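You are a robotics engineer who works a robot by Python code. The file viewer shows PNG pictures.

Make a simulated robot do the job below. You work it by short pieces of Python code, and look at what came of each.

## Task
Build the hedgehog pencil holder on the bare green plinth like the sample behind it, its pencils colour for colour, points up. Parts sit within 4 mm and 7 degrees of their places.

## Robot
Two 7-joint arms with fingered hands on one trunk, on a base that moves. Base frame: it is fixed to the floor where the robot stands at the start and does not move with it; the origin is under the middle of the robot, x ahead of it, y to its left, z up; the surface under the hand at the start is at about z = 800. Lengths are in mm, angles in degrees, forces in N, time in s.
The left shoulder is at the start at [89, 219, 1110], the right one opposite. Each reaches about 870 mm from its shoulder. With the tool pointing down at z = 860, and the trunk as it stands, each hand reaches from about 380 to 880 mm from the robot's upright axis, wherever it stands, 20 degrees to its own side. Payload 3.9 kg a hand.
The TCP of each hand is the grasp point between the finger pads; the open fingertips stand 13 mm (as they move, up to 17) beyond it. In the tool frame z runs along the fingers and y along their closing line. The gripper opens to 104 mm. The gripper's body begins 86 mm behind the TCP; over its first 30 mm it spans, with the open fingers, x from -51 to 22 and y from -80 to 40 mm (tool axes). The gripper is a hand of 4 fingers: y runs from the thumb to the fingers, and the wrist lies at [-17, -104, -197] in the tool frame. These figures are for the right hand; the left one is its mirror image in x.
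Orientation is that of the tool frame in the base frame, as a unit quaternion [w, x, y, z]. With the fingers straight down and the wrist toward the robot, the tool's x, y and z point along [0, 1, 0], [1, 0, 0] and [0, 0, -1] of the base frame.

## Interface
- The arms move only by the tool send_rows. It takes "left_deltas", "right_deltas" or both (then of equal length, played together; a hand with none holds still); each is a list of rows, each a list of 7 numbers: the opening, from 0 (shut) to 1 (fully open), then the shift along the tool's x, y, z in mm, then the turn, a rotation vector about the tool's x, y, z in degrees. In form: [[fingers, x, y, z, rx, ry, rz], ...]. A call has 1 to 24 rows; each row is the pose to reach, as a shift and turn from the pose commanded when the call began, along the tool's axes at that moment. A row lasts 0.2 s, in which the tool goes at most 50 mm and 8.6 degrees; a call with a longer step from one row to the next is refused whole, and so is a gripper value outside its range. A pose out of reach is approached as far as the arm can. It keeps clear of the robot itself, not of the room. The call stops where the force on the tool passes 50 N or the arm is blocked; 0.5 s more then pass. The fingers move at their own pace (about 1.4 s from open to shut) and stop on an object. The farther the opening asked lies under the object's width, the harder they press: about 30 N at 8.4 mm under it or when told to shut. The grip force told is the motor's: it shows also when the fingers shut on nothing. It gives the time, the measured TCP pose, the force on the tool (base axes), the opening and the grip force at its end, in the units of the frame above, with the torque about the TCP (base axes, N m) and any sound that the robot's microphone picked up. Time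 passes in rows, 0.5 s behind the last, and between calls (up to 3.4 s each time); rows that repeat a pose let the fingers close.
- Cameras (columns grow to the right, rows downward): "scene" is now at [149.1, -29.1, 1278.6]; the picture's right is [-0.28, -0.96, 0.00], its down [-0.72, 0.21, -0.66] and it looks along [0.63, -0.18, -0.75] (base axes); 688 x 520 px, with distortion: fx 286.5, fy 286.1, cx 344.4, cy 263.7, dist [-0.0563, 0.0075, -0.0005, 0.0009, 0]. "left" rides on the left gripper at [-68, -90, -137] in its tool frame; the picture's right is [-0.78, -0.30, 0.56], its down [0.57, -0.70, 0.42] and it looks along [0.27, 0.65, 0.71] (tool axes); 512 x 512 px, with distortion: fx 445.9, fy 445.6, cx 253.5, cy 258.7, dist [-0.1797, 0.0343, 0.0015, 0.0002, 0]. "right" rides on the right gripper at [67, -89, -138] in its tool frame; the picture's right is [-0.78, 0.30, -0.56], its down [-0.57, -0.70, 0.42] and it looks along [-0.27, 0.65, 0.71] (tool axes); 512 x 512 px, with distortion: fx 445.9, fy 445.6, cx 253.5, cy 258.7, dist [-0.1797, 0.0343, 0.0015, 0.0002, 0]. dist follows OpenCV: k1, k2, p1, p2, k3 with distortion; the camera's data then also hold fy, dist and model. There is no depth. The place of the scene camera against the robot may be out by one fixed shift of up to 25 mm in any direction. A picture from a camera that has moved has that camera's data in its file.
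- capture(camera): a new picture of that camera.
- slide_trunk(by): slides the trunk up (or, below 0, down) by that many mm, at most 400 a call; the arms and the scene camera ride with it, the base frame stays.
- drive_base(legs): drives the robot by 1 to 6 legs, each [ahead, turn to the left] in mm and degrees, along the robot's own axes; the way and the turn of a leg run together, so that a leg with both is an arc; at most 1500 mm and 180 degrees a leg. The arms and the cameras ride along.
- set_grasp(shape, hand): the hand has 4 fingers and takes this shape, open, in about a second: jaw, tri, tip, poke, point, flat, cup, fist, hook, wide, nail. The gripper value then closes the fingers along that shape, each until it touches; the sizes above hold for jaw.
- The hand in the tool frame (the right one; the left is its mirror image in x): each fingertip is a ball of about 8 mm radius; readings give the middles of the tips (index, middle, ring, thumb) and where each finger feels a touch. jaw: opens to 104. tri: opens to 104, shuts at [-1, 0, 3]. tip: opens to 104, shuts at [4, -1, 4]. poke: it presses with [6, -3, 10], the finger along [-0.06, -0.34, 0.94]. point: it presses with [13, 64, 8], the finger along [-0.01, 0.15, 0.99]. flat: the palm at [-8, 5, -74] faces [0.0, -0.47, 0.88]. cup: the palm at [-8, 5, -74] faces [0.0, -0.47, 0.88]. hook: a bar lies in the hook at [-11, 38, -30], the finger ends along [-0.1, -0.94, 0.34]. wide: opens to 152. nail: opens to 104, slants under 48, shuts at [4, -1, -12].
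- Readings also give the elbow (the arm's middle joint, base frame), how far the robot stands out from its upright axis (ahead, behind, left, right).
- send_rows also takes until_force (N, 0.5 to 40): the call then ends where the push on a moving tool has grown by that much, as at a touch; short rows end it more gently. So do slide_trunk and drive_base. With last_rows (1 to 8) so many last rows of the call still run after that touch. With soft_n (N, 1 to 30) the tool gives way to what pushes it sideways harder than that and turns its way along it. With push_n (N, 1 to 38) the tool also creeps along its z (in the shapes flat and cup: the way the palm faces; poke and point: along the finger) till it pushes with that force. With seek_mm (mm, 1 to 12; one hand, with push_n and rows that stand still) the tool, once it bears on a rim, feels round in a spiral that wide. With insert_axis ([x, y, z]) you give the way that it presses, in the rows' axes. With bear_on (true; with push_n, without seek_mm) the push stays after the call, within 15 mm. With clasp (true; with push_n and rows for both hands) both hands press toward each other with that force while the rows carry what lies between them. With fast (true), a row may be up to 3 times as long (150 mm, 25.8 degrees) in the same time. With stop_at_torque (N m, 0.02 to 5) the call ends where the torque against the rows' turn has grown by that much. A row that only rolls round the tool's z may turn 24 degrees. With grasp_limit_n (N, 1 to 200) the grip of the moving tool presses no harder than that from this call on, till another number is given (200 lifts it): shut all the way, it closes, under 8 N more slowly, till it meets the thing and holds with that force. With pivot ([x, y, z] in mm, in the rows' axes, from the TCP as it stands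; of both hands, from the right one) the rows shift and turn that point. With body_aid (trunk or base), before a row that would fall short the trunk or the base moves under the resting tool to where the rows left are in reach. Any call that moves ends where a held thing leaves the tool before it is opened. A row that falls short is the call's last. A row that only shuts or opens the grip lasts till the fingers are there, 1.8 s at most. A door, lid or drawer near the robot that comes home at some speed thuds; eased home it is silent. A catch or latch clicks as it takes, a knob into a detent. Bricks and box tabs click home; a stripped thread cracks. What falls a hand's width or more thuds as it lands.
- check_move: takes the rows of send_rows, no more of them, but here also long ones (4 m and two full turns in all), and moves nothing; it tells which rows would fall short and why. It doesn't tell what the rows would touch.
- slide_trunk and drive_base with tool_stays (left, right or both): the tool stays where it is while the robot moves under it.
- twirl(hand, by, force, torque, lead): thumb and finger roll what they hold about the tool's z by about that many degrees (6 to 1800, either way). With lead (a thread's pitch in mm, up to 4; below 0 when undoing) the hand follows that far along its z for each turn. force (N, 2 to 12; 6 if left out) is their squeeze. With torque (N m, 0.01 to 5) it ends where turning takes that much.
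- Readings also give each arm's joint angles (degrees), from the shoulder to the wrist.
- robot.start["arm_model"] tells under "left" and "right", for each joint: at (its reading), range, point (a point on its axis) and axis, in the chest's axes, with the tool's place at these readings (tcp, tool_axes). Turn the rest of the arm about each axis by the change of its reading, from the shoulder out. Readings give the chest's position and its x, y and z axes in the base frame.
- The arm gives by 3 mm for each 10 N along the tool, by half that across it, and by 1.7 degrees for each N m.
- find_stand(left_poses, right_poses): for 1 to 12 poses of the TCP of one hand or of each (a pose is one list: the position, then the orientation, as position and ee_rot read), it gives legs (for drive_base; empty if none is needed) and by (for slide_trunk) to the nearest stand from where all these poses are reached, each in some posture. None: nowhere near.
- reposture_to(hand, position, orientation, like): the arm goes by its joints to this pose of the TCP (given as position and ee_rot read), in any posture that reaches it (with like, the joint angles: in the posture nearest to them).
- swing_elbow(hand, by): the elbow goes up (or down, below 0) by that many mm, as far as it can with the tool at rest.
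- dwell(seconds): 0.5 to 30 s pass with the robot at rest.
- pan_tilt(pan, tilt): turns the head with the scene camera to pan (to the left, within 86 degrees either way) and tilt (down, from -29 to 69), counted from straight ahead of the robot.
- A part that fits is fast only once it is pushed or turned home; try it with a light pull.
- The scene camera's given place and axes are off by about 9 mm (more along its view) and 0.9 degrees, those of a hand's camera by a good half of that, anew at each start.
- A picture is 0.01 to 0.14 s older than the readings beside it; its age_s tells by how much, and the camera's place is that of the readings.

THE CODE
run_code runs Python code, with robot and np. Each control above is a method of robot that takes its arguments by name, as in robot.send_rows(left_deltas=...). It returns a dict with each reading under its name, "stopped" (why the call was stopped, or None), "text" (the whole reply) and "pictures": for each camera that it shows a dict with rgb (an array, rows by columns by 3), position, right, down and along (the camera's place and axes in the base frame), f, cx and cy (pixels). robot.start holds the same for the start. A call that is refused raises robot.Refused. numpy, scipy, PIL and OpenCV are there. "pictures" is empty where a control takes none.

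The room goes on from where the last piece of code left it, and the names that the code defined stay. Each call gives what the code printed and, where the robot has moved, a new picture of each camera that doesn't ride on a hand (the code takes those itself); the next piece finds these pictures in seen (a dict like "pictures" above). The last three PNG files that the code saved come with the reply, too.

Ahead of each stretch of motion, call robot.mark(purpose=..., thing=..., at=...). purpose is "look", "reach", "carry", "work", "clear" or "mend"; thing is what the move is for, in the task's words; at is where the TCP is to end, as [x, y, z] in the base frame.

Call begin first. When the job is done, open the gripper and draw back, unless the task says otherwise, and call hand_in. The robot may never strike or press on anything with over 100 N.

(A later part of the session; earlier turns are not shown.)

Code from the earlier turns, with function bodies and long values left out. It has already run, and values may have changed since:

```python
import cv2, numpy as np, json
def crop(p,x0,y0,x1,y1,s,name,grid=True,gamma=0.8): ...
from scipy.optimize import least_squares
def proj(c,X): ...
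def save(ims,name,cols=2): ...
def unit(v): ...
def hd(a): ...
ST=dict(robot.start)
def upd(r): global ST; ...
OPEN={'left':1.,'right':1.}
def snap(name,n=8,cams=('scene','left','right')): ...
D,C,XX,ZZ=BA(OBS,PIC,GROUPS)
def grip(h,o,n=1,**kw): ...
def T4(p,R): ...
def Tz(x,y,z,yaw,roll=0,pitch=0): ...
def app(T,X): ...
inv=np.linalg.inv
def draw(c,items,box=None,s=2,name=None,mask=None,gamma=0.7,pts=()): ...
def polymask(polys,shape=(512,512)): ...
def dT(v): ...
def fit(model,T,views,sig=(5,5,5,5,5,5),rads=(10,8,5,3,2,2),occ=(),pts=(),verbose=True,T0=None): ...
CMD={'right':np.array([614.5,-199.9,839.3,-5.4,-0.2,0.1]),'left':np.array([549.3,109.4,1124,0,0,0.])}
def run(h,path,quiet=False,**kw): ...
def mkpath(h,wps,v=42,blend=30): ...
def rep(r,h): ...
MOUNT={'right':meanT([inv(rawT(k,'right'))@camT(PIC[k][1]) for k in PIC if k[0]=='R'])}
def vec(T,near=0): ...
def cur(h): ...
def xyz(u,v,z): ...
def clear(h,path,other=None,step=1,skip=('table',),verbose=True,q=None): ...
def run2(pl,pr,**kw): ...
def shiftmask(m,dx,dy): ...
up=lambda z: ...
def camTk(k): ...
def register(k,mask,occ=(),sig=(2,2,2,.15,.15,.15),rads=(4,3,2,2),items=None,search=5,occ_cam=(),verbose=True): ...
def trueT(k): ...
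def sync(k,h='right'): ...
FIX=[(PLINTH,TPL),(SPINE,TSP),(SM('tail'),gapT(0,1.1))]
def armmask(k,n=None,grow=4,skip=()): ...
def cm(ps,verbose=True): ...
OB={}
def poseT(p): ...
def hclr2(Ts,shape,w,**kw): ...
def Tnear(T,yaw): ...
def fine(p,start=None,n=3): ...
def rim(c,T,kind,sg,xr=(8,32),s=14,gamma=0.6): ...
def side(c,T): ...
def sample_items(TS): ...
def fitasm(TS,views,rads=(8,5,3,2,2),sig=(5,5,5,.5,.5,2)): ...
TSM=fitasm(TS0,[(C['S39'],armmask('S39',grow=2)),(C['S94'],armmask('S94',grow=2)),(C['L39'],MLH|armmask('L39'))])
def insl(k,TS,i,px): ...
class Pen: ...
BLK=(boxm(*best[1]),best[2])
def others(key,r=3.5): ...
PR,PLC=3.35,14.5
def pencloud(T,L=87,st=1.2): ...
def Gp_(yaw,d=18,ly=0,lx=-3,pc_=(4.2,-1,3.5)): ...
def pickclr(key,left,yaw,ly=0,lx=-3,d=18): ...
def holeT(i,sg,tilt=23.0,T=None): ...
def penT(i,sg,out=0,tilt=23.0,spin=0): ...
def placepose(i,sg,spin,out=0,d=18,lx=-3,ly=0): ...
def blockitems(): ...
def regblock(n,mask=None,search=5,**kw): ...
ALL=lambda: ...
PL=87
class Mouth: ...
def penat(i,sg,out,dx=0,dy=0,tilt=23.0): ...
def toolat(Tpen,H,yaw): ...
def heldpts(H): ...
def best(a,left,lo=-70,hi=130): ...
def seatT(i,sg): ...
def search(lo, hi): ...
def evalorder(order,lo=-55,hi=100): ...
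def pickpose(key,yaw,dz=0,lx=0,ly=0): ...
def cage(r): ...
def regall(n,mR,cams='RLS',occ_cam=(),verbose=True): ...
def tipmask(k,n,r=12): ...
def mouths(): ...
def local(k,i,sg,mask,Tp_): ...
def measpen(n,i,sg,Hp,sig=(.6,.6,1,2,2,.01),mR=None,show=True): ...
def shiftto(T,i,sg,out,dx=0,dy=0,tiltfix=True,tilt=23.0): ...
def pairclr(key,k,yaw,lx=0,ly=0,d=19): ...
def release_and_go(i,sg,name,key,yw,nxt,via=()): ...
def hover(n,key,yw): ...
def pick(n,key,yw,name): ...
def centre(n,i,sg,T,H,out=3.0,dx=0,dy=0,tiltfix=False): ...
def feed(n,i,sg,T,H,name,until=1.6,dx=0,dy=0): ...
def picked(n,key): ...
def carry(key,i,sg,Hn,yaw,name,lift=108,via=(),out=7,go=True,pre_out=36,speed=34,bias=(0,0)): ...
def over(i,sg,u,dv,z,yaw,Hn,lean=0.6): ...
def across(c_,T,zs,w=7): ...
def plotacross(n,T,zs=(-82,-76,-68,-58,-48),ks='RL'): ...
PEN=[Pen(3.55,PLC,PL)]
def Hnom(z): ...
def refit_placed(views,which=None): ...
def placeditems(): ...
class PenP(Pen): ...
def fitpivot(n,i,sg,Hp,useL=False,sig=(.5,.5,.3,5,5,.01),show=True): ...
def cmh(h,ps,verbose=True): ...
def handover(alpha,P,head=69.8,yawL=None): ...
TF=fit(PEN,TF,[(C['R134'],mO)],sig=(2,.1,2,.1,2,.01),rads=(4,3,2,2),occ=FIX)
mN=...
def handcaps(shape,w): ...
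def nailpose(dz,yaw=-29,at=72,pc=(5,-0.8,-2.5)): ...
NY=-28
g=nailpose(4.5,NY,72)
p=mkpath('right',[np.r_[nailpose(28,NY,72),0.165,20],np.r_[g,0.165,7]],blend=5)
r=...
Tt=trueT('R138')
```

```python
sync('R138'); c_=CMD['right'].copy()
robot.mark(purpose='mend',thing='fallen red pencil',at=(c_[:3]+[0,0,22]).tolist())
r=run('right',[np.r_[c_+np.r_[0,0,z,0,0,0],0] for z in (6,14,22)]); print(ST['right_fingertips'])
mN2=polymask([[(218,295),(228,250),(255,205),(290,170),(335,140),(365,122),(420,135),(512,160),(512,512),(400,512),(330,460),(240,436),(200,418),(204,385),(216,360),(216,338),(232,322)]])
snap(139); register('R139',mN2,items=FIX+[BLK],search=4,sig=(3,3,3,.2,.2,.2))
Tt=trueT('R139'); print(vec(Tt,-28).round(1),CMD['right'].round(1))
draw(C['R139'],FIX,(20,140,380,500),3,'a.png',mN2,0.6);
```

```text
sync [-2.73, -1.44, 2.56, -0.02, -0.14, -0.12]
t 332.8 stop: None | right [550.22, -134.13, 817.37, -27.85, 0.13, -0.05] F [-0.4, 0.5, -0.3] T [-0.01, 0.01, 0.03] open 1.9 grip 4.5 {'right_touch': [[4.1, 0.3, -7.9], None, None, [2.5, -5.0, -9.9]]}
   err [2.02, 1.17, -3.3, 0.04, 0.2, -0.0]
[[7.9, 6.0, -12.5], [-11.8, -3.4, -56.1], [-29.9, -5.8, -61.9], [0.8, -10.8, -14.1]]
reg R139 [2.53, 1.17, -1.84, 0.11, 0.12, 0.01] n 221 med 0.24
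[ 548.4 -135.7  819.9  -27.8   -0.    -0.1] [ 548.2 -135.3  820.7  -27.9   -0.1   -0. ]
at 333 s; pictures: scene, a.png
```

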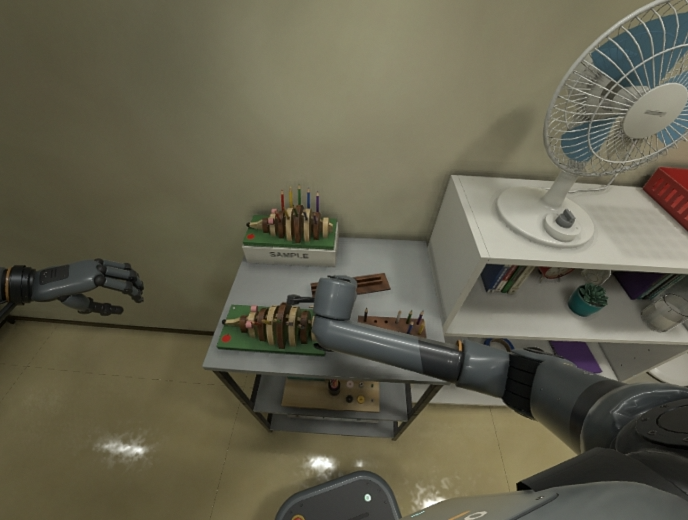

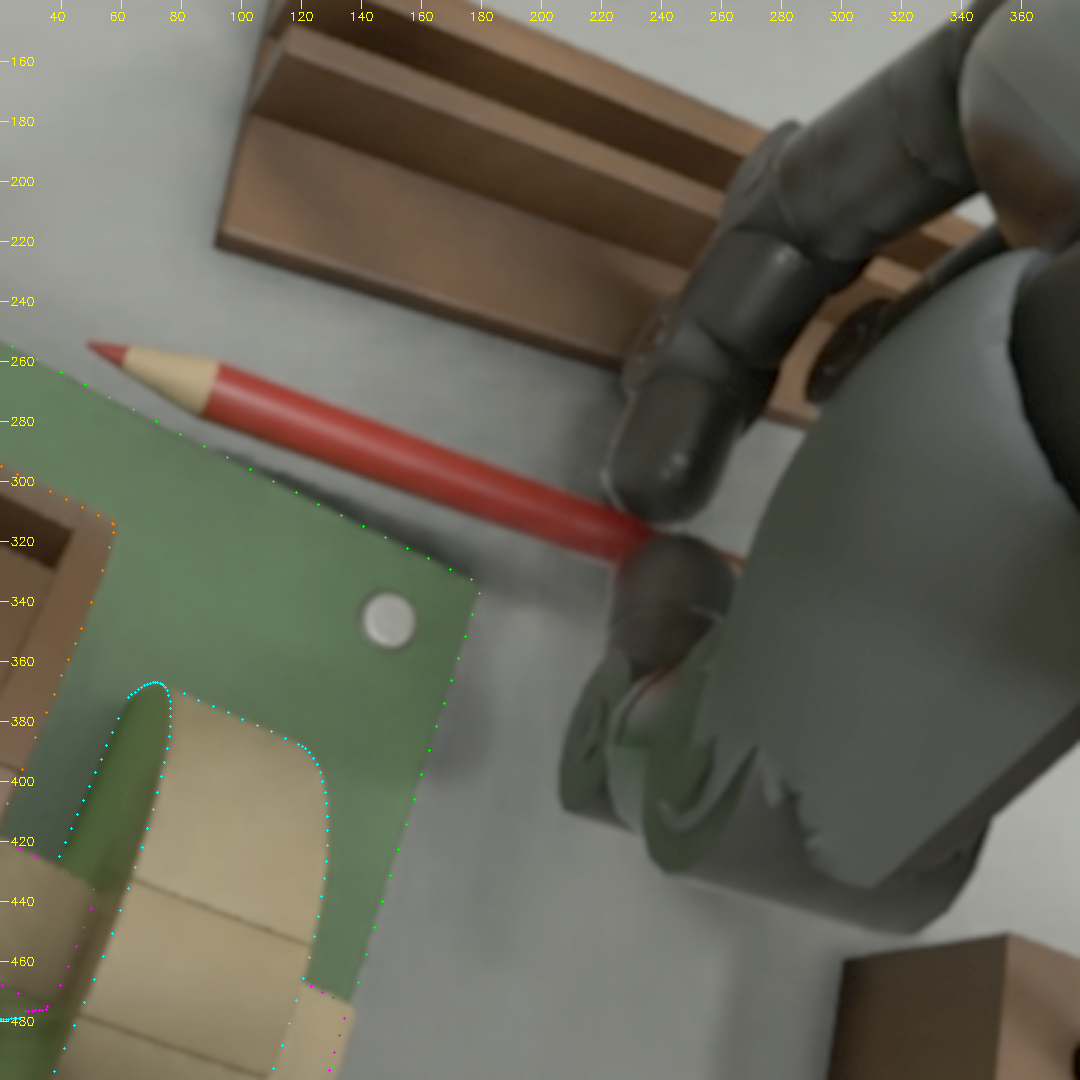

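```python
register('S139',armmask('S139',grow=2),items=ALL(),search=2)
class PenE(Pen):
    e=72
    def samples(s,eye): X,Tn=Pen.samples(s,eye-[0,0,s.e]); return X+[0,0,s.e],Tn
    def hides(s,X,eye): return Pen.hides(s,X-[0,0,s.e],eye-[0,0,s.e])
PENE=[PenE(3.5,PLC,PL)]
def penframe(p,d):
    z=unit(np.array(d,float)); x=unit(np.cross([0,0,1.],z)); return T4(p,np.c_[x,np.cross(z,x),z])
def nailfit(n,H0,views,sig=(1.2,1.2,1.5,6,6,.01),starts=((0,0),(4,0),(-4,0),(0,4),(0,-4))):
    Tt=trueT('R%s'%n); T0=Tt@H0@up(-72); best=None
    for a,b in starts:
        Tn=fit(PENE,T0@dT(np.array([0,0,0,a,b,0.])),views,sig=sig,rads=(10,6,4,3,2,2),T0=T0,verbose=False,occ=FIX)
        if best is None or fit.score>best[0]: best=(fit.score,Tn,fit.med)
    T=best[1]@up(72); H=inv(Tt)@T
    print('score %.0f med %.2f'%(best[0],best[2]),'pinch',app(H,[0,0,-72]).round(1),'point',H[:3,3].round(1),'yaw %.1f droop %.1f'%(np.degrees(np.arctan2(H[1,2],H[0,2])),np.degrees(np.arcsin(H[2,2])))); return T,H
a=np.radians(-16); HN0=penframe([4,-2.2,-4],[np.cos(a),np.sin(a),0])@up(72)
T,HN=nailfit(139,HN0,[(C['R139'],mN2)])
a=np.radians(-10); nailfit(138,penframe([4,-2.2,-4],[np.cos(a),np.sin(a),0])@up(72),[(C['R138'],mN2)])
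u=proj(C['S139'],app(T,[0,0,-40]))[0].astype(int)
save([draw(C['R139'],[(PEN,T)],(30,200,290,400),4,None,mN2,0.6),draw(C['S139'],[(PEN,T)],(u[0]-30,u[1]-30,u[0]+30,u[1]+30),13,None,None,0.6)[:,:780]],'a.png',1)
```

```text
reg S139 [0.19, 0.06, -0.03, 0.0, -0.01, -0.04] n 1545 med 0.08
score 77 med 0.28 pinch [ 4.9 -1.9 -3.5] point [ 74.5 -19.9   0.4] yaw -14.4 droop 3.1
score 47 med 0.11 pinch [ 5.  -2.6 -3.6] point [ 76.2 -13.   -2.2] yaw -8.3 droop 1.2
at 333 s; pictures: a.png
```

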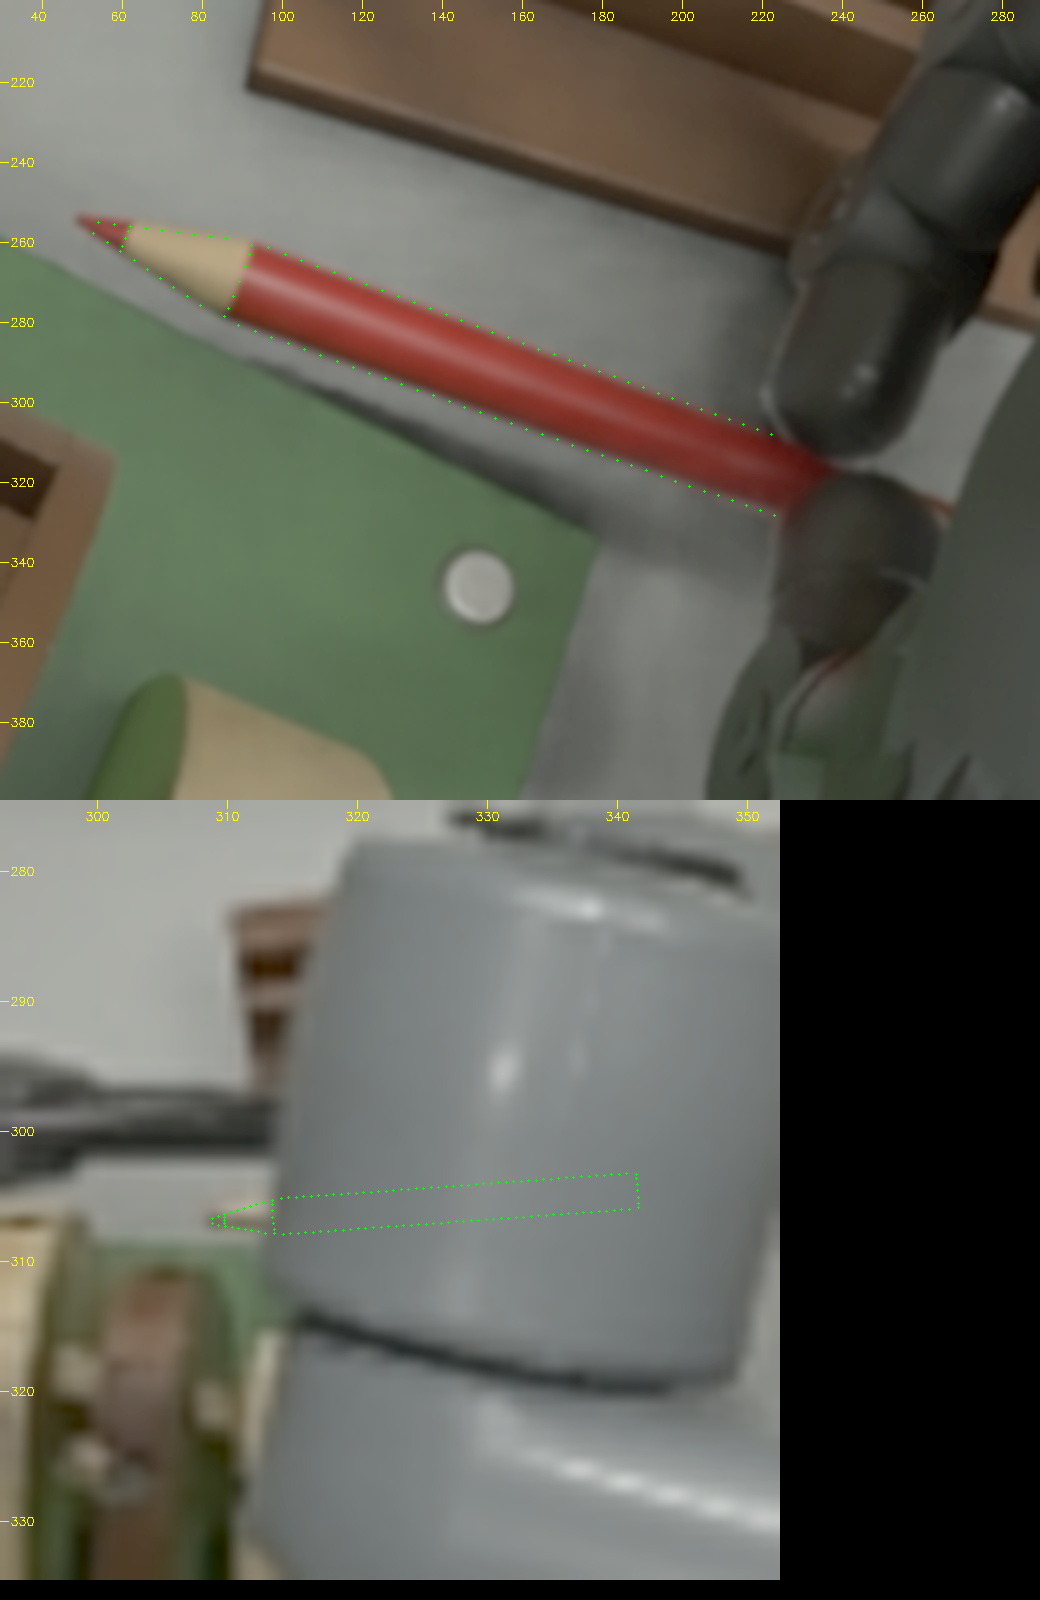

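```python
_hc2=handcaps
def handcaps(shape,w):
    if shape!='triL': return _hc2(shape,w)
    P,R,N=_hc2('tri',w); return P*[-1,1,1],R,N
OB.pop('fallen',None)
def pencilat(P,alpha,head): return penframe(P,np.r_[hd(head)[:2]*np.cos(np.radians(alpha)),np.sin(np.radians(alpha))])
def spun(Tp_,H,spin,near): return vec(Tp_@Tz(0,0,0,spin)@inv(H),near)
def levelR(Tp_,H):
    "right tool pose for this pencil pose, with the closing line level"
    s=min(np.arange(-180,180,1.),key=lambda s:abs((Tp_@Tz(0,0,0,s)@inv(H))[2,1])+10*((Tp_@Tz(0,0,0,s)@inv(H))[2,2]>0)); return spun(Tp_,H,s,0)
def handdist(TR_,wr,TL_,wl,sr='nail'):
    A,ra,na=handcaps(sr,wr); B,rb,nb=handcaps('triL',wl); d=np.linalg.norm(app(TR_,A)[:,None]-app(TL_,B)[None],axis=2)-ra[:,None]-rb[None]; j=np.unravel_index(d.argmin(),d.shape); return round(d[j],1),str(na[j[0]]),str(nb[j[1]])
HL0=T4([1.8,2.2,-16.7],np.diag([1,-1,-1.]))
qR=np.array(ST['right_joint angles']); qL=np.array(ST['left_joint angles'])
for P,alpha,head,yl in (((115,20,935),50,70,-30),((115,20,935),55,70,-45),((105,20,935),50,80,-30),((115,30,935),60,60,-35)):
    Tp_=pencilat(xyz(*P),alpha,head); Rp=levelR(Tp_,HN); Lp=toolat(Tp_,HL0,yl); Ls=toolat(Tp_@up(50),HL0,yl)
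    print(P,alpha,head,'R',Rp.round(0),'L',Lp.round(0),hclr2([poseT(Rp)],'nail',20,lim=35),hclr2([poseT(Lp),poseT(Ls)],'triL',11,lim=35),handdist(poseT(Rp),20,poseT(Lp),11))
    pr=[np.r_[CMD['right']+(Rp-CMD['right'])*s,.1] for s in np.linspace(0,1,9)]; pl=[np.r_[CMD['left']+(Ls-CMD['left'])*s,.1] for s in np.linspace(0,1,8)]+[np.r_[Lp,.1]]
    o=clear('right',pr,verbose=False); clear('left',pl,other=[o[-1]]*9); clear('right',[pr[-1]],q=None,other=[clear('left',pl,verbose=False)[-1]])
```

```text
(115, 20, 935) 50 70 R [633. -34. 874. -43.  -0.  56.] L [641.   0. 923. -30.  -6. -40.] {'brownR:flange': 27.1, 'brownR:palm': 25.4, 'lightL:thumbtip': 33.5, 'lightL:thumb': 31.9, 'lightB:flange': 33.8, 'lightB:palm': 34.9, 'lightB:thumb': 28.1, 'big:thumbtip': 23.8, 'big:thumb': 22.1, 'n1-1:flange': 28.3} {} (np.float64(34.9), 'thumbtip', 'thumbtip')
left ik err 0.0 q [ 36.5  26.5 -34.8  79.   74.6 -47.7   9.8] elbow [ 273.8  315.5 1078.5] {'arm': (34, 'thumbtip', 'thumbtip', 8)}
right ik err 0.0 q [  9.   11.5 -37.5  82.7 -39.5 -36.8 131.6] elbow [ 141.8 -260.3  993.3] {'sbox': (67, 'idx', 0), 'block': (67, 'flange', 0), 'tab2': (56, 'ring', 0), 'arm': (34, 'thumbtip', 'thumbtip', 0)}
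(115, 20, 935) 55 70 R [635. -29. 870. -46.   0.  61.] L [641.   2. 922. -45. -14. -32.] {'spine:flange': 27.7, 'spine:palm': 26.1, 'tail:flange': 20.4, 'tail:palm': 20.9, 'brownR:flange': 11.2, 'brownR:palm': 10.0, 'stand:ring': 31.2, 'lightL:thumbtip': 30.2, 'lightL:thumb': 28.4, 'lightB:flange': 20.5, 'lightB:palm': 22.7, 'lightB:thumb': 22.8, 'big:thumbtip': 22.5, 'big:thumb': 15.2, 'n1-1:flange': 14.2, 'n2-1:flange': 31.9} {} (np.float64(35.0), 'thumbtip', 'thumbtip')
left ik err 0.0 q [ 38.2  25.5 -33.   75.3  81.4 -50.6  -9.9] elbow [ 281.4  309.3 1083.1] {'arm': (34, 'thumbtip', 'thumbtip', 8)}
right ik err 0.0 q [  8.6  10.4 -37.2  78.1 -51.2 -33.  146.4] elbow [ 140.  -254.9  992.2] {'sbox': (68, 'idx', 0), 'block': (62, 'flange', 0), 'tab2': (47, 'ring', 0), 'arm': (34, 'thumbtip', 'thumbtip', 0)}
(105, 20, 935) 50 80 R [631. -32. 874. -33.  -0.  56.] L [633.   3. 923. -30. -13. -38.] {'lightL:thumbtip': 34.2, 'lightL:thumb': 32.8, 'lightB:thumbtip': 33.6, 'lightB:thumb': 30.0, 'big:thumbtip': 21.9, 'big:thumb': 20.3} {} (np.float64(34.9), 'thumbtip', 'thumbtip')
left ik err 0.0 q [ 29.6  26.3 -32.9  86.3  66.  -42.6  13.2] elbow [ 244.9  322.  1057.1] {'arm': (34, 'thumbtip', 'thumbtip', 8)}
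right ik err 0.0 q [  7.2  10.4 -32.5  85.  -24.1 -28.2 109.3] elbow [ 133.8 -257.2  991.2] {'sbox': (64, 'idx', 0), 'block': (51, 'flange', 0), 'tab2': (56, 'ring', 0), 'arm': (34, 'thumbtip', 'thumbtip', 0)}
(115, 30, 935) 60 60 R [634. -12. 867. -60.   0.  67.] L [643.  13. 921. -35.  -2. -30.] {'spine:flange': -0.8, 'spine:palm': -5.2, 'spine:thumb': 28.1, 'tail:flange': 12.2, 'tail:palm': 16.0, 'brownR:flange': -10.5, 'brownR:palm': -11.8, 'brownR:ring': 33.6, 'brownR:thumb': 30.0, 'stand:ring': 31.1, 'brownL:thumbtip': 33.6, 'brownL:thumb': 29.1, 'lightL:thumbtip': 25.6, 'lightL:flange': 22.5, 'lightL:palm': 28.0, 'lightL:thumb': 10.0, 'lightB:flange': -18.9, 'lightB:palm': -19.4, 'lightB:ring': 19.3, 'lightB:thumb': 13.6, 'big:palm': 2.5, 'big:thumbtip': 32.3, 'big:flange': -4.1, 'big:ring': 16.5, 'big:thumb': 2.0, 'big:mid': 27.5, 'n1-1:flange': -39.3, 'n1-1:palm': 8.0, 'n1-1:cam': 3.1, 'n3-1:flange': 0.8, 'n3-1:palm': 17.2, 'n3-1:cam': 17.0, 'n4-1:flange': 26.3, 'n2-1:flange': -22.4, 'n2-1:palm': 0.8, 'n2-1:cam': 2.4} {} (np.float64(35.1), 'thumbtip', 'thumbtip')
left ik err 0.0 q [ 42.4  28.4 -39.3  76.6  74.2 -53.    5.5] elbow [ 295.1  316.3 1101.3] {'arm': (34, 'thumbtip', 'thumbtip', 8)}
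right ik err 0.1 q [ 14.2   7.6 -45.8  68.8 -63.3 -50.3 172. ] elbow [ 165.  -235.3  997.5] {'tab2': (31, 'wrist', 0), 'arm': (34, 'thumbtip', 'thumbtip', 0)}
at 333 s; pictures: none, as the robot has not moved
```

```python
robot.mark(purpose='mend',thing='fallen red pencil',at=xyz(112,20,940).tolist())
r=upd(robot.set_grasp(shape='tri',hand='left')); OPEN['left']=1.0; rep(r,'left'); print(ST['right_fingertips'],r.get('right_touch'),r['right_gripper_force'])
snap(140); C['R140']=dict(C['R139'],rgb=C['R140']['rgb']); C['R140'].pop('f32',None)
T,HN2=nailfit(140,HN,[(C['R140'],mN2)],starts=((0,0),(2,0),(-2,0)))
draw(C['R140'],[(PEN,T)],(30,200,290,400),4,'a.png',mN2,0.6);
```

```text
t 333.6 stop: None | left [564.22, 289.36, 991.16, -76.61, -21.7, -0.08] F [0.6, -0.4, -0.4] T [-0.02, 0.04, 0.01] open 95.6 grip 0.1 {'right_touch': [[2.3, 1.1, -7.1], None, None, [1.5, -5.4, -8.8]]}
[[7.9, 6.0, -12.5], [-11.8, -3.4, -56.1], [-30.2, -5.2, -63.4], [0.8, -10.8, -14.1]] [[2.3, 1.1, -7.1], None, None, [1.5, -5.4, -8.8]] 5.1
score 78 med 0.26 pinch [ 4.7 -1.7 -3. ] point [ 73.7 -22.    0.8] yaw -16.3 droop 3.0
at 335 s; pictures: scene, a.png
```

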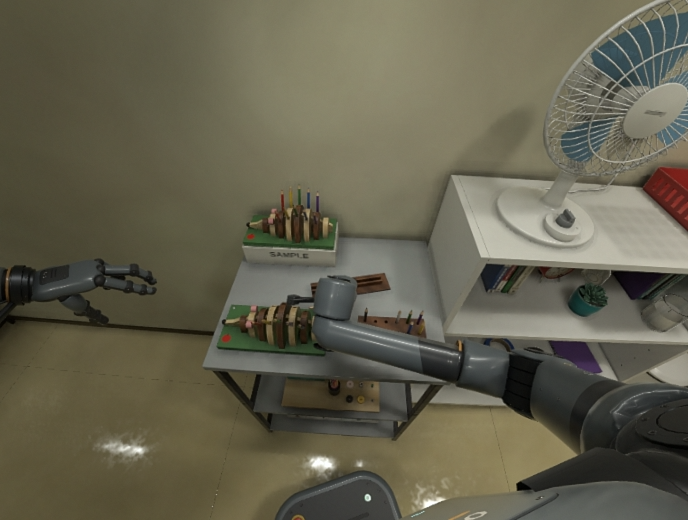

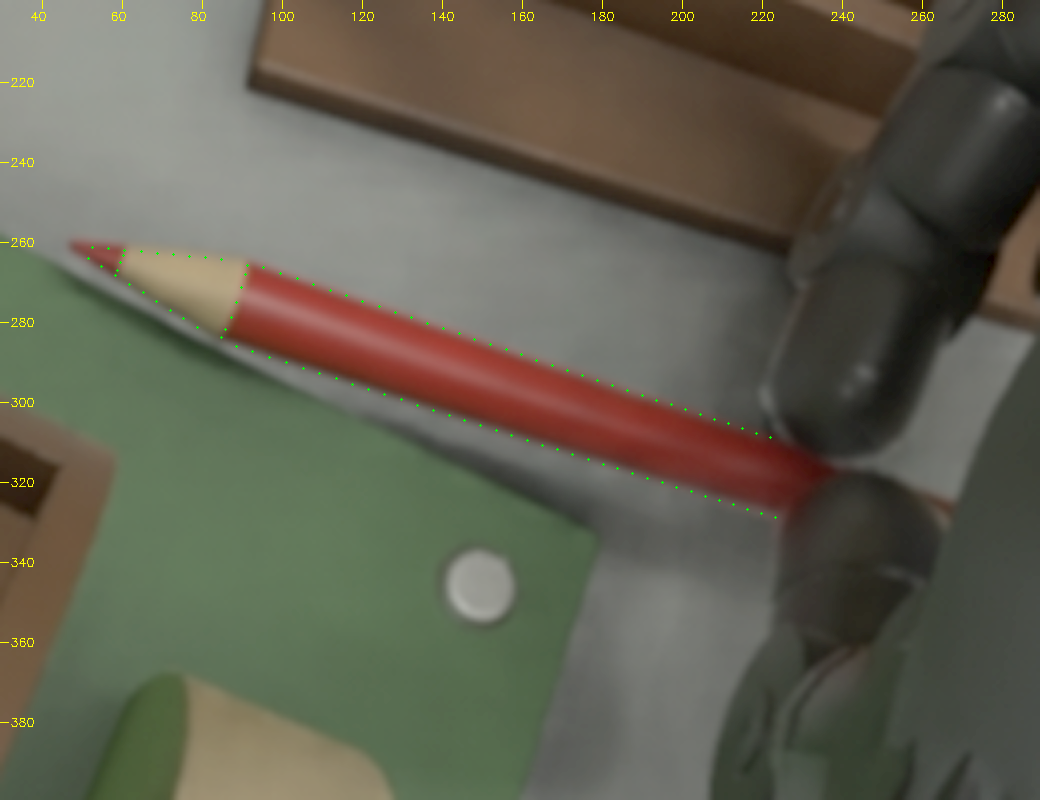

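```python
HN=HN2; a=np.radians(-18); HNp=penframe([4.7,-1.7,-3],[np.cos(a),np.sin(a),0.05])@up(72)
TH=pencilat(xyz(112,20,938),48,85); Rp=levelR(TH,HNp); YL=-30; Ls=toolat(TH@up(52),HL0,YL); print(Rp.round(1),Ls.round(1))
sync('R139'); c_=CMD['right'].copy()
w1=c_+np.r_[(xyz(22,8,45)-xyz(0,0,0)),0,0,8]
pr=mkpath('right',[np.r_[w1,0,18],np.r_[Rp,0,26]],blend=20)
Lpre=toolat(TH@up(100),HL0,YL)
pl=mkpath('left',[np.r_[Lpre,0.1,30],np.r_[Ls,0.1,16]],blend=25)
n_=max(len(pr),len(pl)); print(len(pr),len(pl))
pad=lambda p:np.vstack([p,np.repeat(p[-1:],n_-len(p),0)]); pr,pl=pad(pr),pad(pl)
hp=pencloud(HNp,PL,3)
print(hclr2(fine(pr)[3:],'nail',3,lim=15,extra=hp)); print(hclr2(fine(pl,CMD['left']),'triL',30,lim=30))
B,rb,nb=handcaps('triL',30); print([round(float((np.linalg.norm(app(poseT(a_),hp)[:,None]-app(poseT(b_),B)[None],axis=2)-rb[None]).min())) for a_,b_ in zip(pr,pl)])
o=clear('right',pr); clear('left',pl,other=o); print(cmh('right',pr),cmh('left',pl))
```

```text
[641.2 -37.4 878.9 -32.5   0.1  54.4] [643.4  34.8 964.9 -30.  -16.4 -39.2]
sync [0.21, -0.39, -0.73, 0.05, 0.04, -0.05]
10 12
{}
{}
[348, 321, 287, 247, 206, 168, 132, 101, 77, 56, 41, 31]
right ik err 0.0 q [  9.3  11.5 -32.4  85.1 -19.4 -30.1 105.9] elbow [ 145.1 -262.2  994.4] {'sbox': (56, 'idx', 9), 'shog': (64, 'idx', 9), 'block': (37, 'palmR', 0), 'tab2': (19, 'thumbtip', 0)}
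left ik err 0.0 q [ 28.7  31.  -29.2  91.5  68.5 -42.8  15. ] elbow [ 239.7  345.4 1065.3] {}
    right every row is in reach
    left every row is in reach
True True
at 337 s; pictures: scene
```

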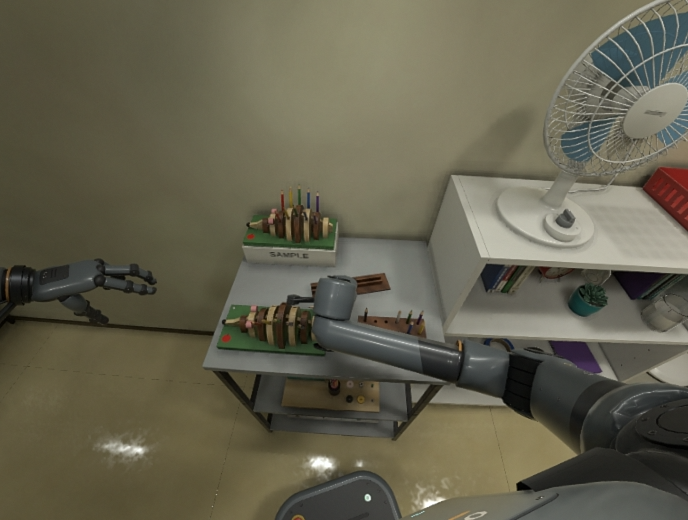

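```python
robot.mark(purpose='mend',thing='fallen red pencil, hand-over',at=Rp[:3].tolist())
r=run2(pl,pr); print(ST['right_fingertips'],ST['left_fingertips'])
snap(141)
save([cv2.resize(C[k]['rgb'],None,fx=1.7,fy=1.7,interpolation=cv2.INTER_CUBIC) for k in ('R141','L141')],'a.png',2)
```

```text
t 339.9 stop: None | left [640.53, 33.35, 966.74, -30.4, -16.44, -39.28] F [0.1, -0.5, -0.5] T [-0.04, -0.04, 0.03] open 10.1 grip 0.0 {'right_touch': [[4.3, -0.1, -6.6], None, None, [2.1, -5.3, -7.4]]}
   err [-2.91, -1.47, 1.85, -0.38, -0.0, -0.07]
t 339.9 stop: None | right [642.65, -36.57, 874.7, -32.83, 0.0, 54.17] F [0.0, -1.0, 0.4] T [0.0, 0.01, 0.01] open 1.0 grip 4.9 {'right_touch': [[4.3, -0.1, -6.6], None, None, [2.1, -5.3, -7.4]]}
   err [1.48, 0.81, -4.23, -0.36, -0.05, -0.21]
[[7.9, 6.0, -12.5], [-11.8, -3.4, -56.1], [-30.2, -5.2, -63.4], [0.5, -11.5, -13.0]] [[-8.2, 13.0, 4.1], [10.3, 11.9, 2.8], [29.6, -6.1, -54.2], [0.5, -13.3, 2.8]]
at 340 s; pictures: scene, a.png
```

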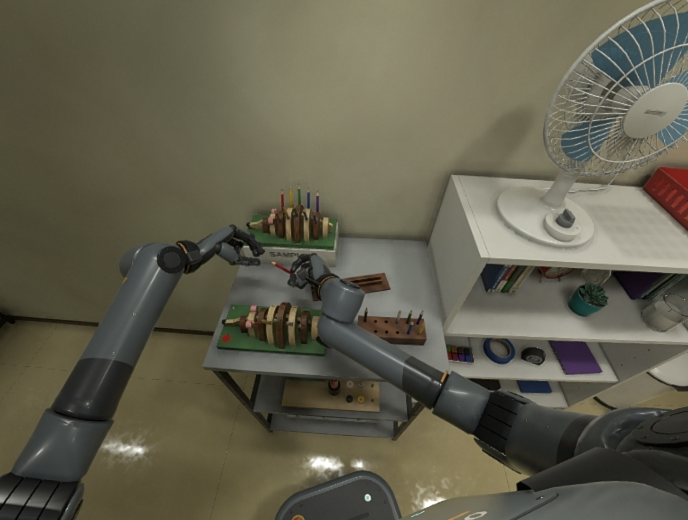

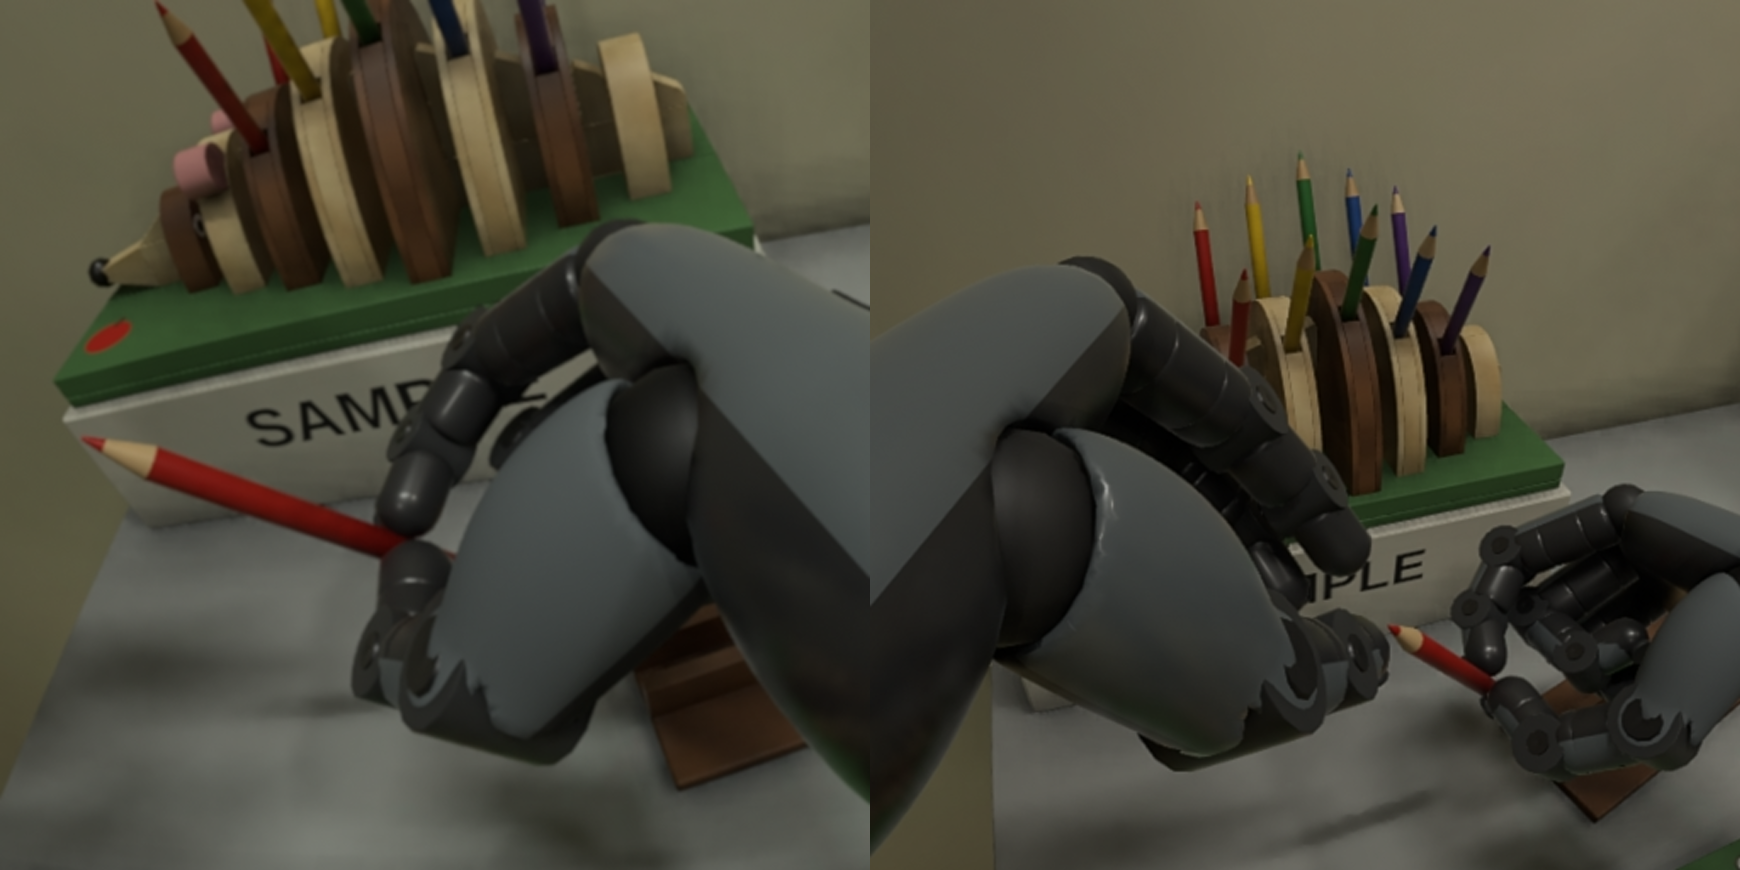

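```python
SI=sample_items(TSM); print(len(SI))
mirror=lambda m,dx=0,dy=0:shiftmask(m[:,::-1].copy(),dx,dy)
MLT=polymask([[(0,185),(90,150),(125,148),(160,168),(240,220),(280,280),(298,318),(290,342),(270,350),(300,362),(307,385),(303,412),(270,424),(255,445),(175,458),(150,432),(75,392),(0,490)]])
mRH=polymask([[(345,280),(440,285),(512,290),(512,480),(420,485),(370,440),(358,400)]])
register('R141',mN2,items=SI,search=5,sig=(3,3,3,.3,.3,.3))
register('L141',MLT|mRH,items=SI,search=5,sig=(4,4,4,.3,.3,.3))
register('S141',armmask('S141',grow=2),items=ALL(),search=2)
save([draw(C['R141'],SI,(0,0,470,300),2,None,mN2,0.6),draw(C['L141'],SI,(160,80,460,380),2,None,MLT|mRH,0.6)],'a.png',2)
trueL=lambda k:camTk(k)@inv(MOUNT['left']@dT(D['left']))
print(vec(trueT('R141'),-30).round(1),CMD['right'].round(1),vec(trueL('L141'),-30).round(1),CMD['left'].round(1),D['left'])
```

```text
10
reg R141 [1.83, -0.35, -2.0, -0.29, -0.07, 0.3] n 1193 med 0.24
reg L141 [-4.46, 0.5, -1.34, -0.04, 0.23, -0.13] n 510 med 0.18
reg S141 [0.18, -0.01, -0.04, 0.0, -0.01, -0.03] n 1974 med 0.08
[640.3 -37.7 875.3 -33.4   0.7  54.3] [641.2 -37.4 878.9 -32.5   0.1  54.4] [641.6  37.2 967.  -30.5 -16.4 -39.5] [643.4  34.8 964.9 -30.  -16.4 -39.2] [-3.9 -2.6  4.7 -0.1 -0.3  0.1]
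at 340 s; pictures: a.png
```

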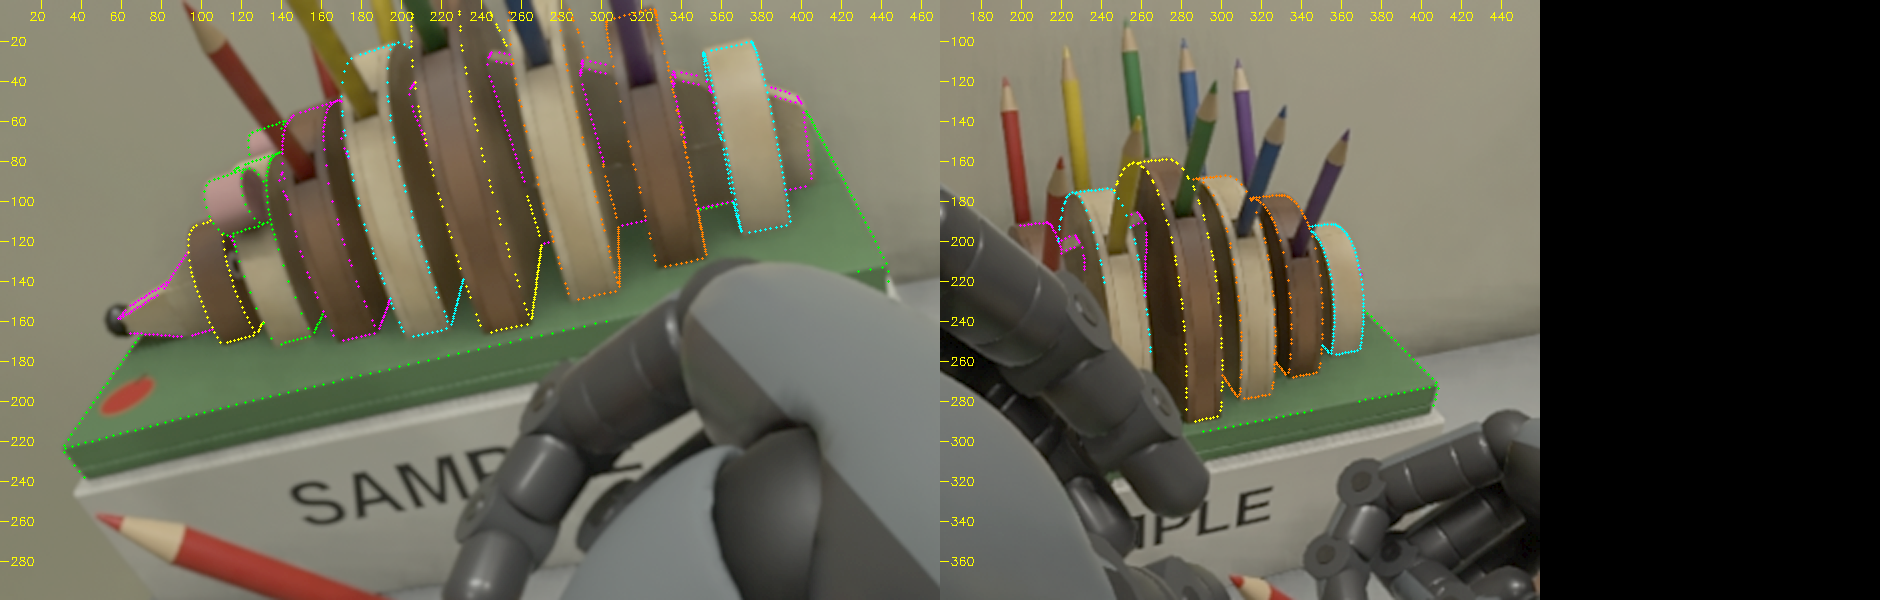

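```python
gR=cv2.cvtColor(np.ascontiguousarray(C['R129']['rgb'][:,::-1]).astype(np.uint8),cv2.COLOR_RGB2GRAY); gL=cv2.cvtColor(C['L141']['rgb'].astype(np.uint8),cv2.COLOR_RGB2GRAY)
MR_=MOUNT['right']@dT(D['right']); ML_=MOUNT['left']@dT(D['left'])
cR=dict(C['R129'],t=MR_[:3,3],R=MR_[:3,:3]); cL=dict(C['L141'],t=ML_[:3,3],R=ML_[:3,:3])
# the mirrored right picture, warped into the left camera through a depth guess
def warp(cL,z):
    yy,xx=np.mgrid[0:512,0:512]; uv=np.c_[xx.ravel(),yy.ravel()].astype(np.float64)
    n_=cv2.undistortPoints(uv[:,None],cL['K'],np.array(cL['dist'] if 'dist' in cL else cL['d'],float))[:,0]; d=np.c_[n_,np.ones(len(n_))]@cL['R'].T
    X=cL['t']+d*((z-cL['t'][2])/np.maximum(d[:,2],.05))[:,None]; m=proj(cR,X*[-1,1,1]).reshape(512,512,2).astype(np.float32)
    return cv2.remap(C['R129']['rgb'],m[...,0],m[...,1],cv2.INTER_CUBIC)
print(cL.keys())
W0=warp(cL,0)
a=crop(W0,200,240,340,440,4,'tmp0.jpg',gamma=.55); b=crop(C['L141']['rgb'],200,240,340,440,4,'tmp0.jpg',gamma=.55)
e=cv2.Canny(cv2.GaussianBlur(a,(0,0),2),12,30); c2=b.copy(); c2[e>0]=(0,255,0)
save([a,b,c2],'a.png',3)
```

```text
dict_keys(['R', 't', 'K', 'dist', 'rgb'])
at 340 s; pictures: a.png
```

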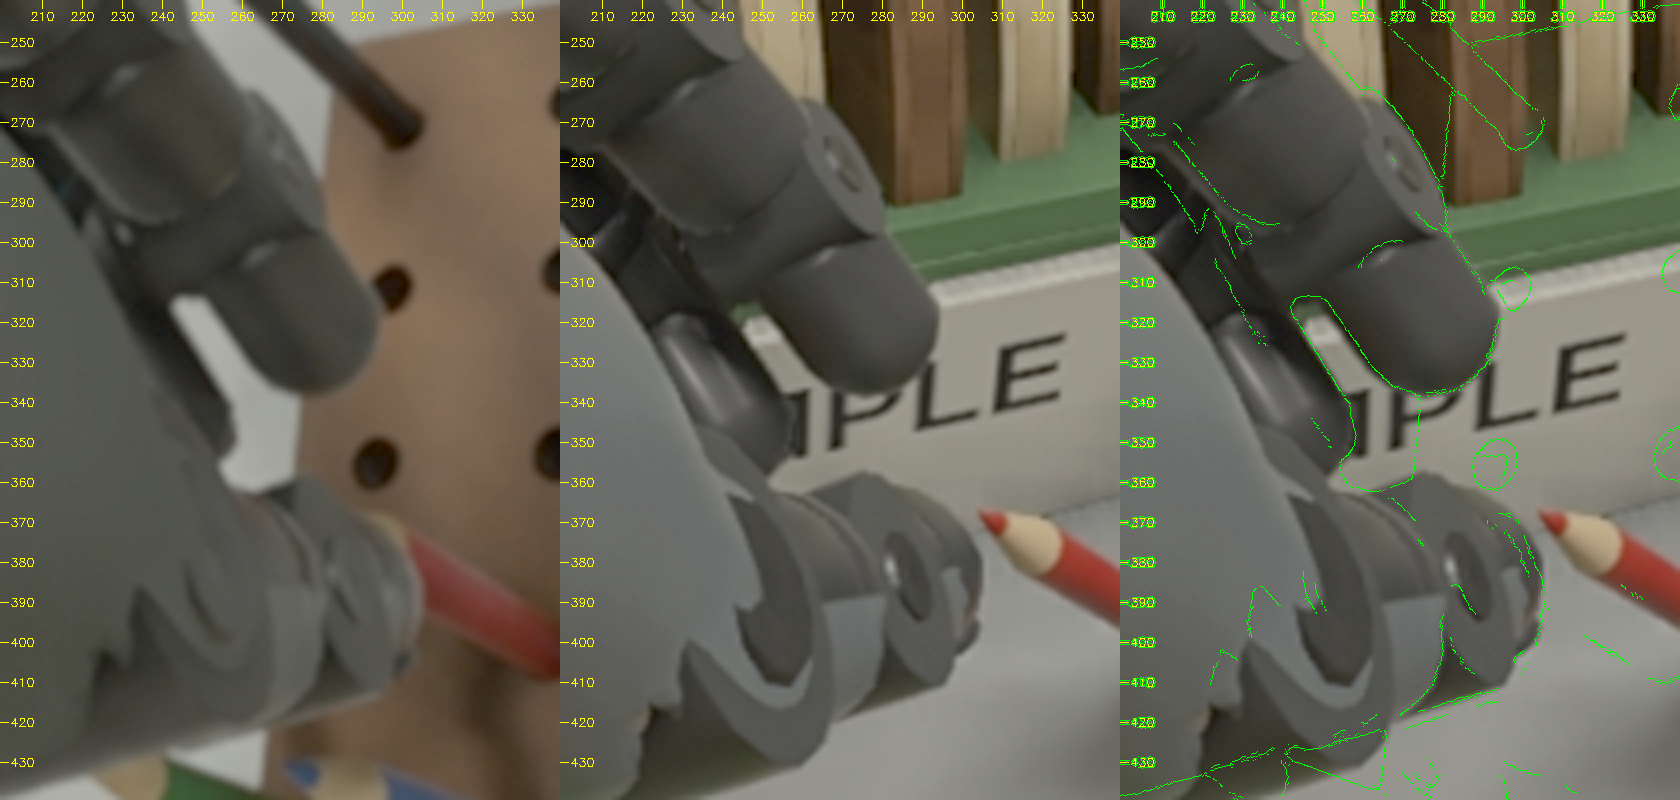

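```python
mRH2=polymask([[(358,340),(380,340),(380,440),(356,440)],[(358,280),(512,280),(512,480),(358,480)]])
Tr,Hr=nailfit(141,HN,[(C['R141'],mN2)],starts=((0,0),(2,0),(-2,0)))
TL_=trueL('L141'); print('R only: in left tool',app(inv(TL_)@Tr,[[0,0,0],[0,0,-20],[0,0,-72]]).round(1).tolist())
Tb=fit(PEN,Tr,[(C['R141'],mN2),(C['L141'],MLT|mRH2)],sig=(2,2,2,3,3,.01),rads=(8,5,3,2,2))
print('R+L   : in left tool',app(inv(TL_)@Tb,[[0,0,0],[0,0,-20],[0,0,-72]]).round(1).tolist(),'in right',app(inv(trueT('R141'))@Tb,[[0,0,0],[0,0,-72]]).round(1).tolist())
u=proj(C['S141'],app(Tb,[0,0,-30]))[0].astype(int)
save([draw(C['R141'],[(PEN,Tb)],(40,220,240,350),3,None,mN2,0.6),draw(C['L141'],[(PEN,Tb)],(295,350,380,420),7,None,MLT|mRH2,0.6),draw(C['S141'],[(PEN,Tb)],(u[0]-30,u[1]-22,u[0]+30,u[1]+22),10,None,None,0.6)],'a.png',3)
```

```text
score 79 med 0.30 pinch [ 4.7 -1.6 -2.5] point [ 74.1 -20.2   1.5] yaw -15.0 droop 3.2
R only: in left tool [[5.1, 7.7, 41.4], [5.1, 6.5, 61.4], [5.3, 3.6, 113.3]]
fit [644.57, 8.63, 937.03, -23.88, -38.79, -11.93] n [97, 90] med px 0.24 sd [0.2, 0.27, 0.14, 0.56, 0.39, 0.01]
R+L   : in left tool [[1.2, 5.7, 41.1], [1.6, 4.7, 61.0], [2.6, 2.0, 113.0]] in right [[74.1, -22.0, -2.4], [4.7, -3.1, -5.2]]
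at 340 s; pictures: a.png
```

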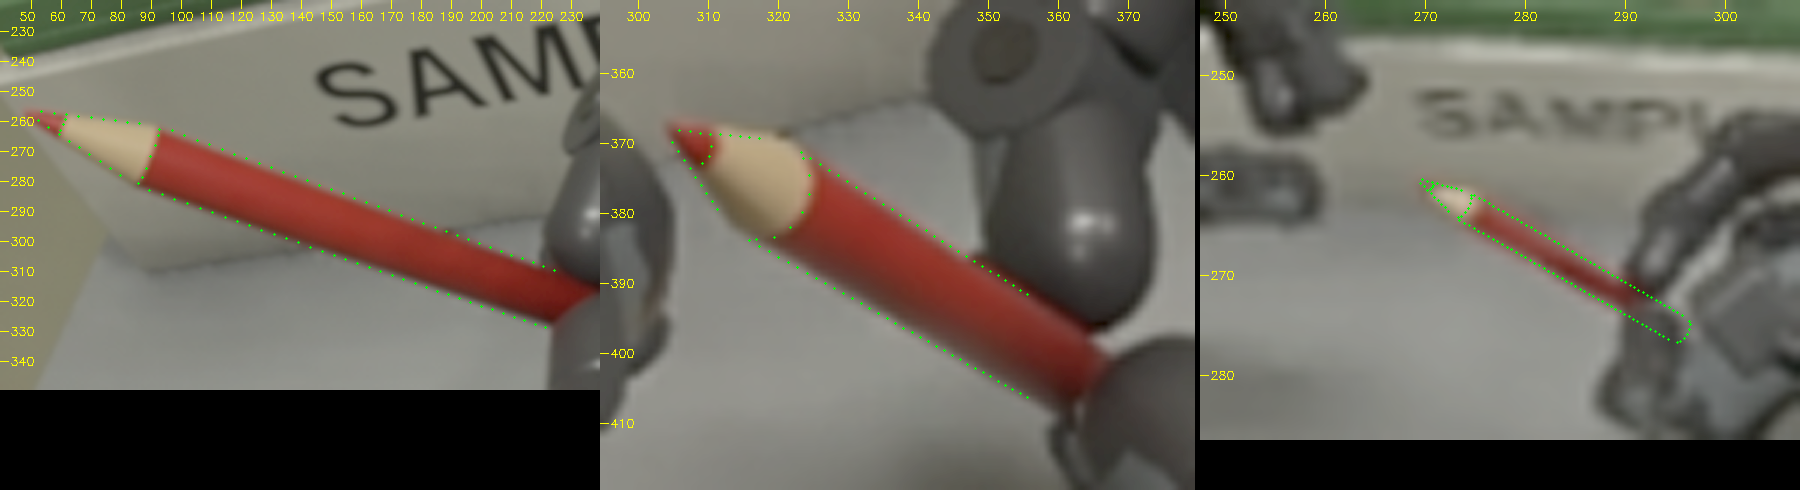

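```python
def cageL(r):
    t=r.get('left_touch'); f=np.array(ST['left_fingertips'])
    if not t or any(t[i] is None for i in (0,1,3)): print('   touches',t,f.tolist()); return False
    P=np.array([t[i][:2] for i in (0,1,3)]); c=least_squares(lambda c:np.linalg.norm(P-c,axis=1)-3.5,P.mean(0)).x
    print('   cage centre',c.round(1),'yo %.1f'%((f[0,1]+f[1,1])/2-c[1]),'dy %.1f'%((f[0,1]+f[1,1])/2-f[3,1]),t); return True
d_=TL_[:3,:3]@np.array([-0.2,2.5,58.0]); cl_=CMD['left'].copy(); tgt=cl_+np.r_[d_,0,0,0]
robot.mark(purpose='mend',thing='fallen red pencil, hand-over',at=tgt[:3].tolist())
r=run('left',mkpath('left',[np.r_[tgt,0.1,13]]))
pic=robot.capture(camera='left')['pictures']['left']; print(r.get('left_touch'),r.get('right_touch'))
if not r['stopped']:
    r=grip('left',0.0,grasp_limit_n=1.7); cageL(r); print(r.get('right_touch'),r['right_gripper_force'],r['right_opening'])
snap(142,n=3)
save([crop(pic['rgb'],200,260,400,460,3,'tmp0.jpg',gamma=.55),crop(C['L142']['rgb'],200,260,400,460,3,'tmp0.jpg',gamma=.55),crop(C['R142']['rgb'],0,160,300,460,2,'tmp0.jpg',gamma=.55)],'a.png',3)
```

```text
t 341.4 stop: None | left [638.92, -5.7, 925.0, -30.42, -16.49, -39.19] F [0.0, 0.2, 0.5] T [0.0, -0.03, -0.02] open 10.2 grip 0.1 {'right_touch': [[3.7, 0.3, -4.8], None, None, [2.0, -5.2, -8.3]]}
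   err [-2.86, -0.76, 2.38, -0.4, -0.05, 0.02]
None [[3.7, 0.3, -4.8], None, None, [2.0, -5.2, -8.3]]
t 342.3 stop: None | left [638.77, -5.48, 925.23, -30.41, -16.51, -39.19] F [0.1, -0.1, -0.8] T [-0.02, -0.01, 0.03] open 0.0 grip 1.8 {'left_mean force': [-0.03, 0.07, 0.1], 'left_touch': [[-1.4, 3.3, 4.3], [4.7, 3.2, 4.5], None, [1.3, -1.3, 4.1]], 'right_touch': [[2.9, 0.3, -6.4], None, None, [2.4, -6.2, -8.6]]}
[[-6.6, 5.8, 4.0], [10.9, 7.1, 3.8], [29.6, -6.1, -54.2], [-0.1, -8.0, 2.7]]
   cage centre [1.6 2. ] yo 4.4 dy 14.4 [[-1.4, 3.3, 4.3], [4.7, 3.2, 4.5], None, [1.3, -1.3, 4.1]]
[[2.9, 0.3, -6.4], None, None, [2.4, -6.2, -8.6]] 4.8 1.0
at 342 s; pictures: scene, a.png
```

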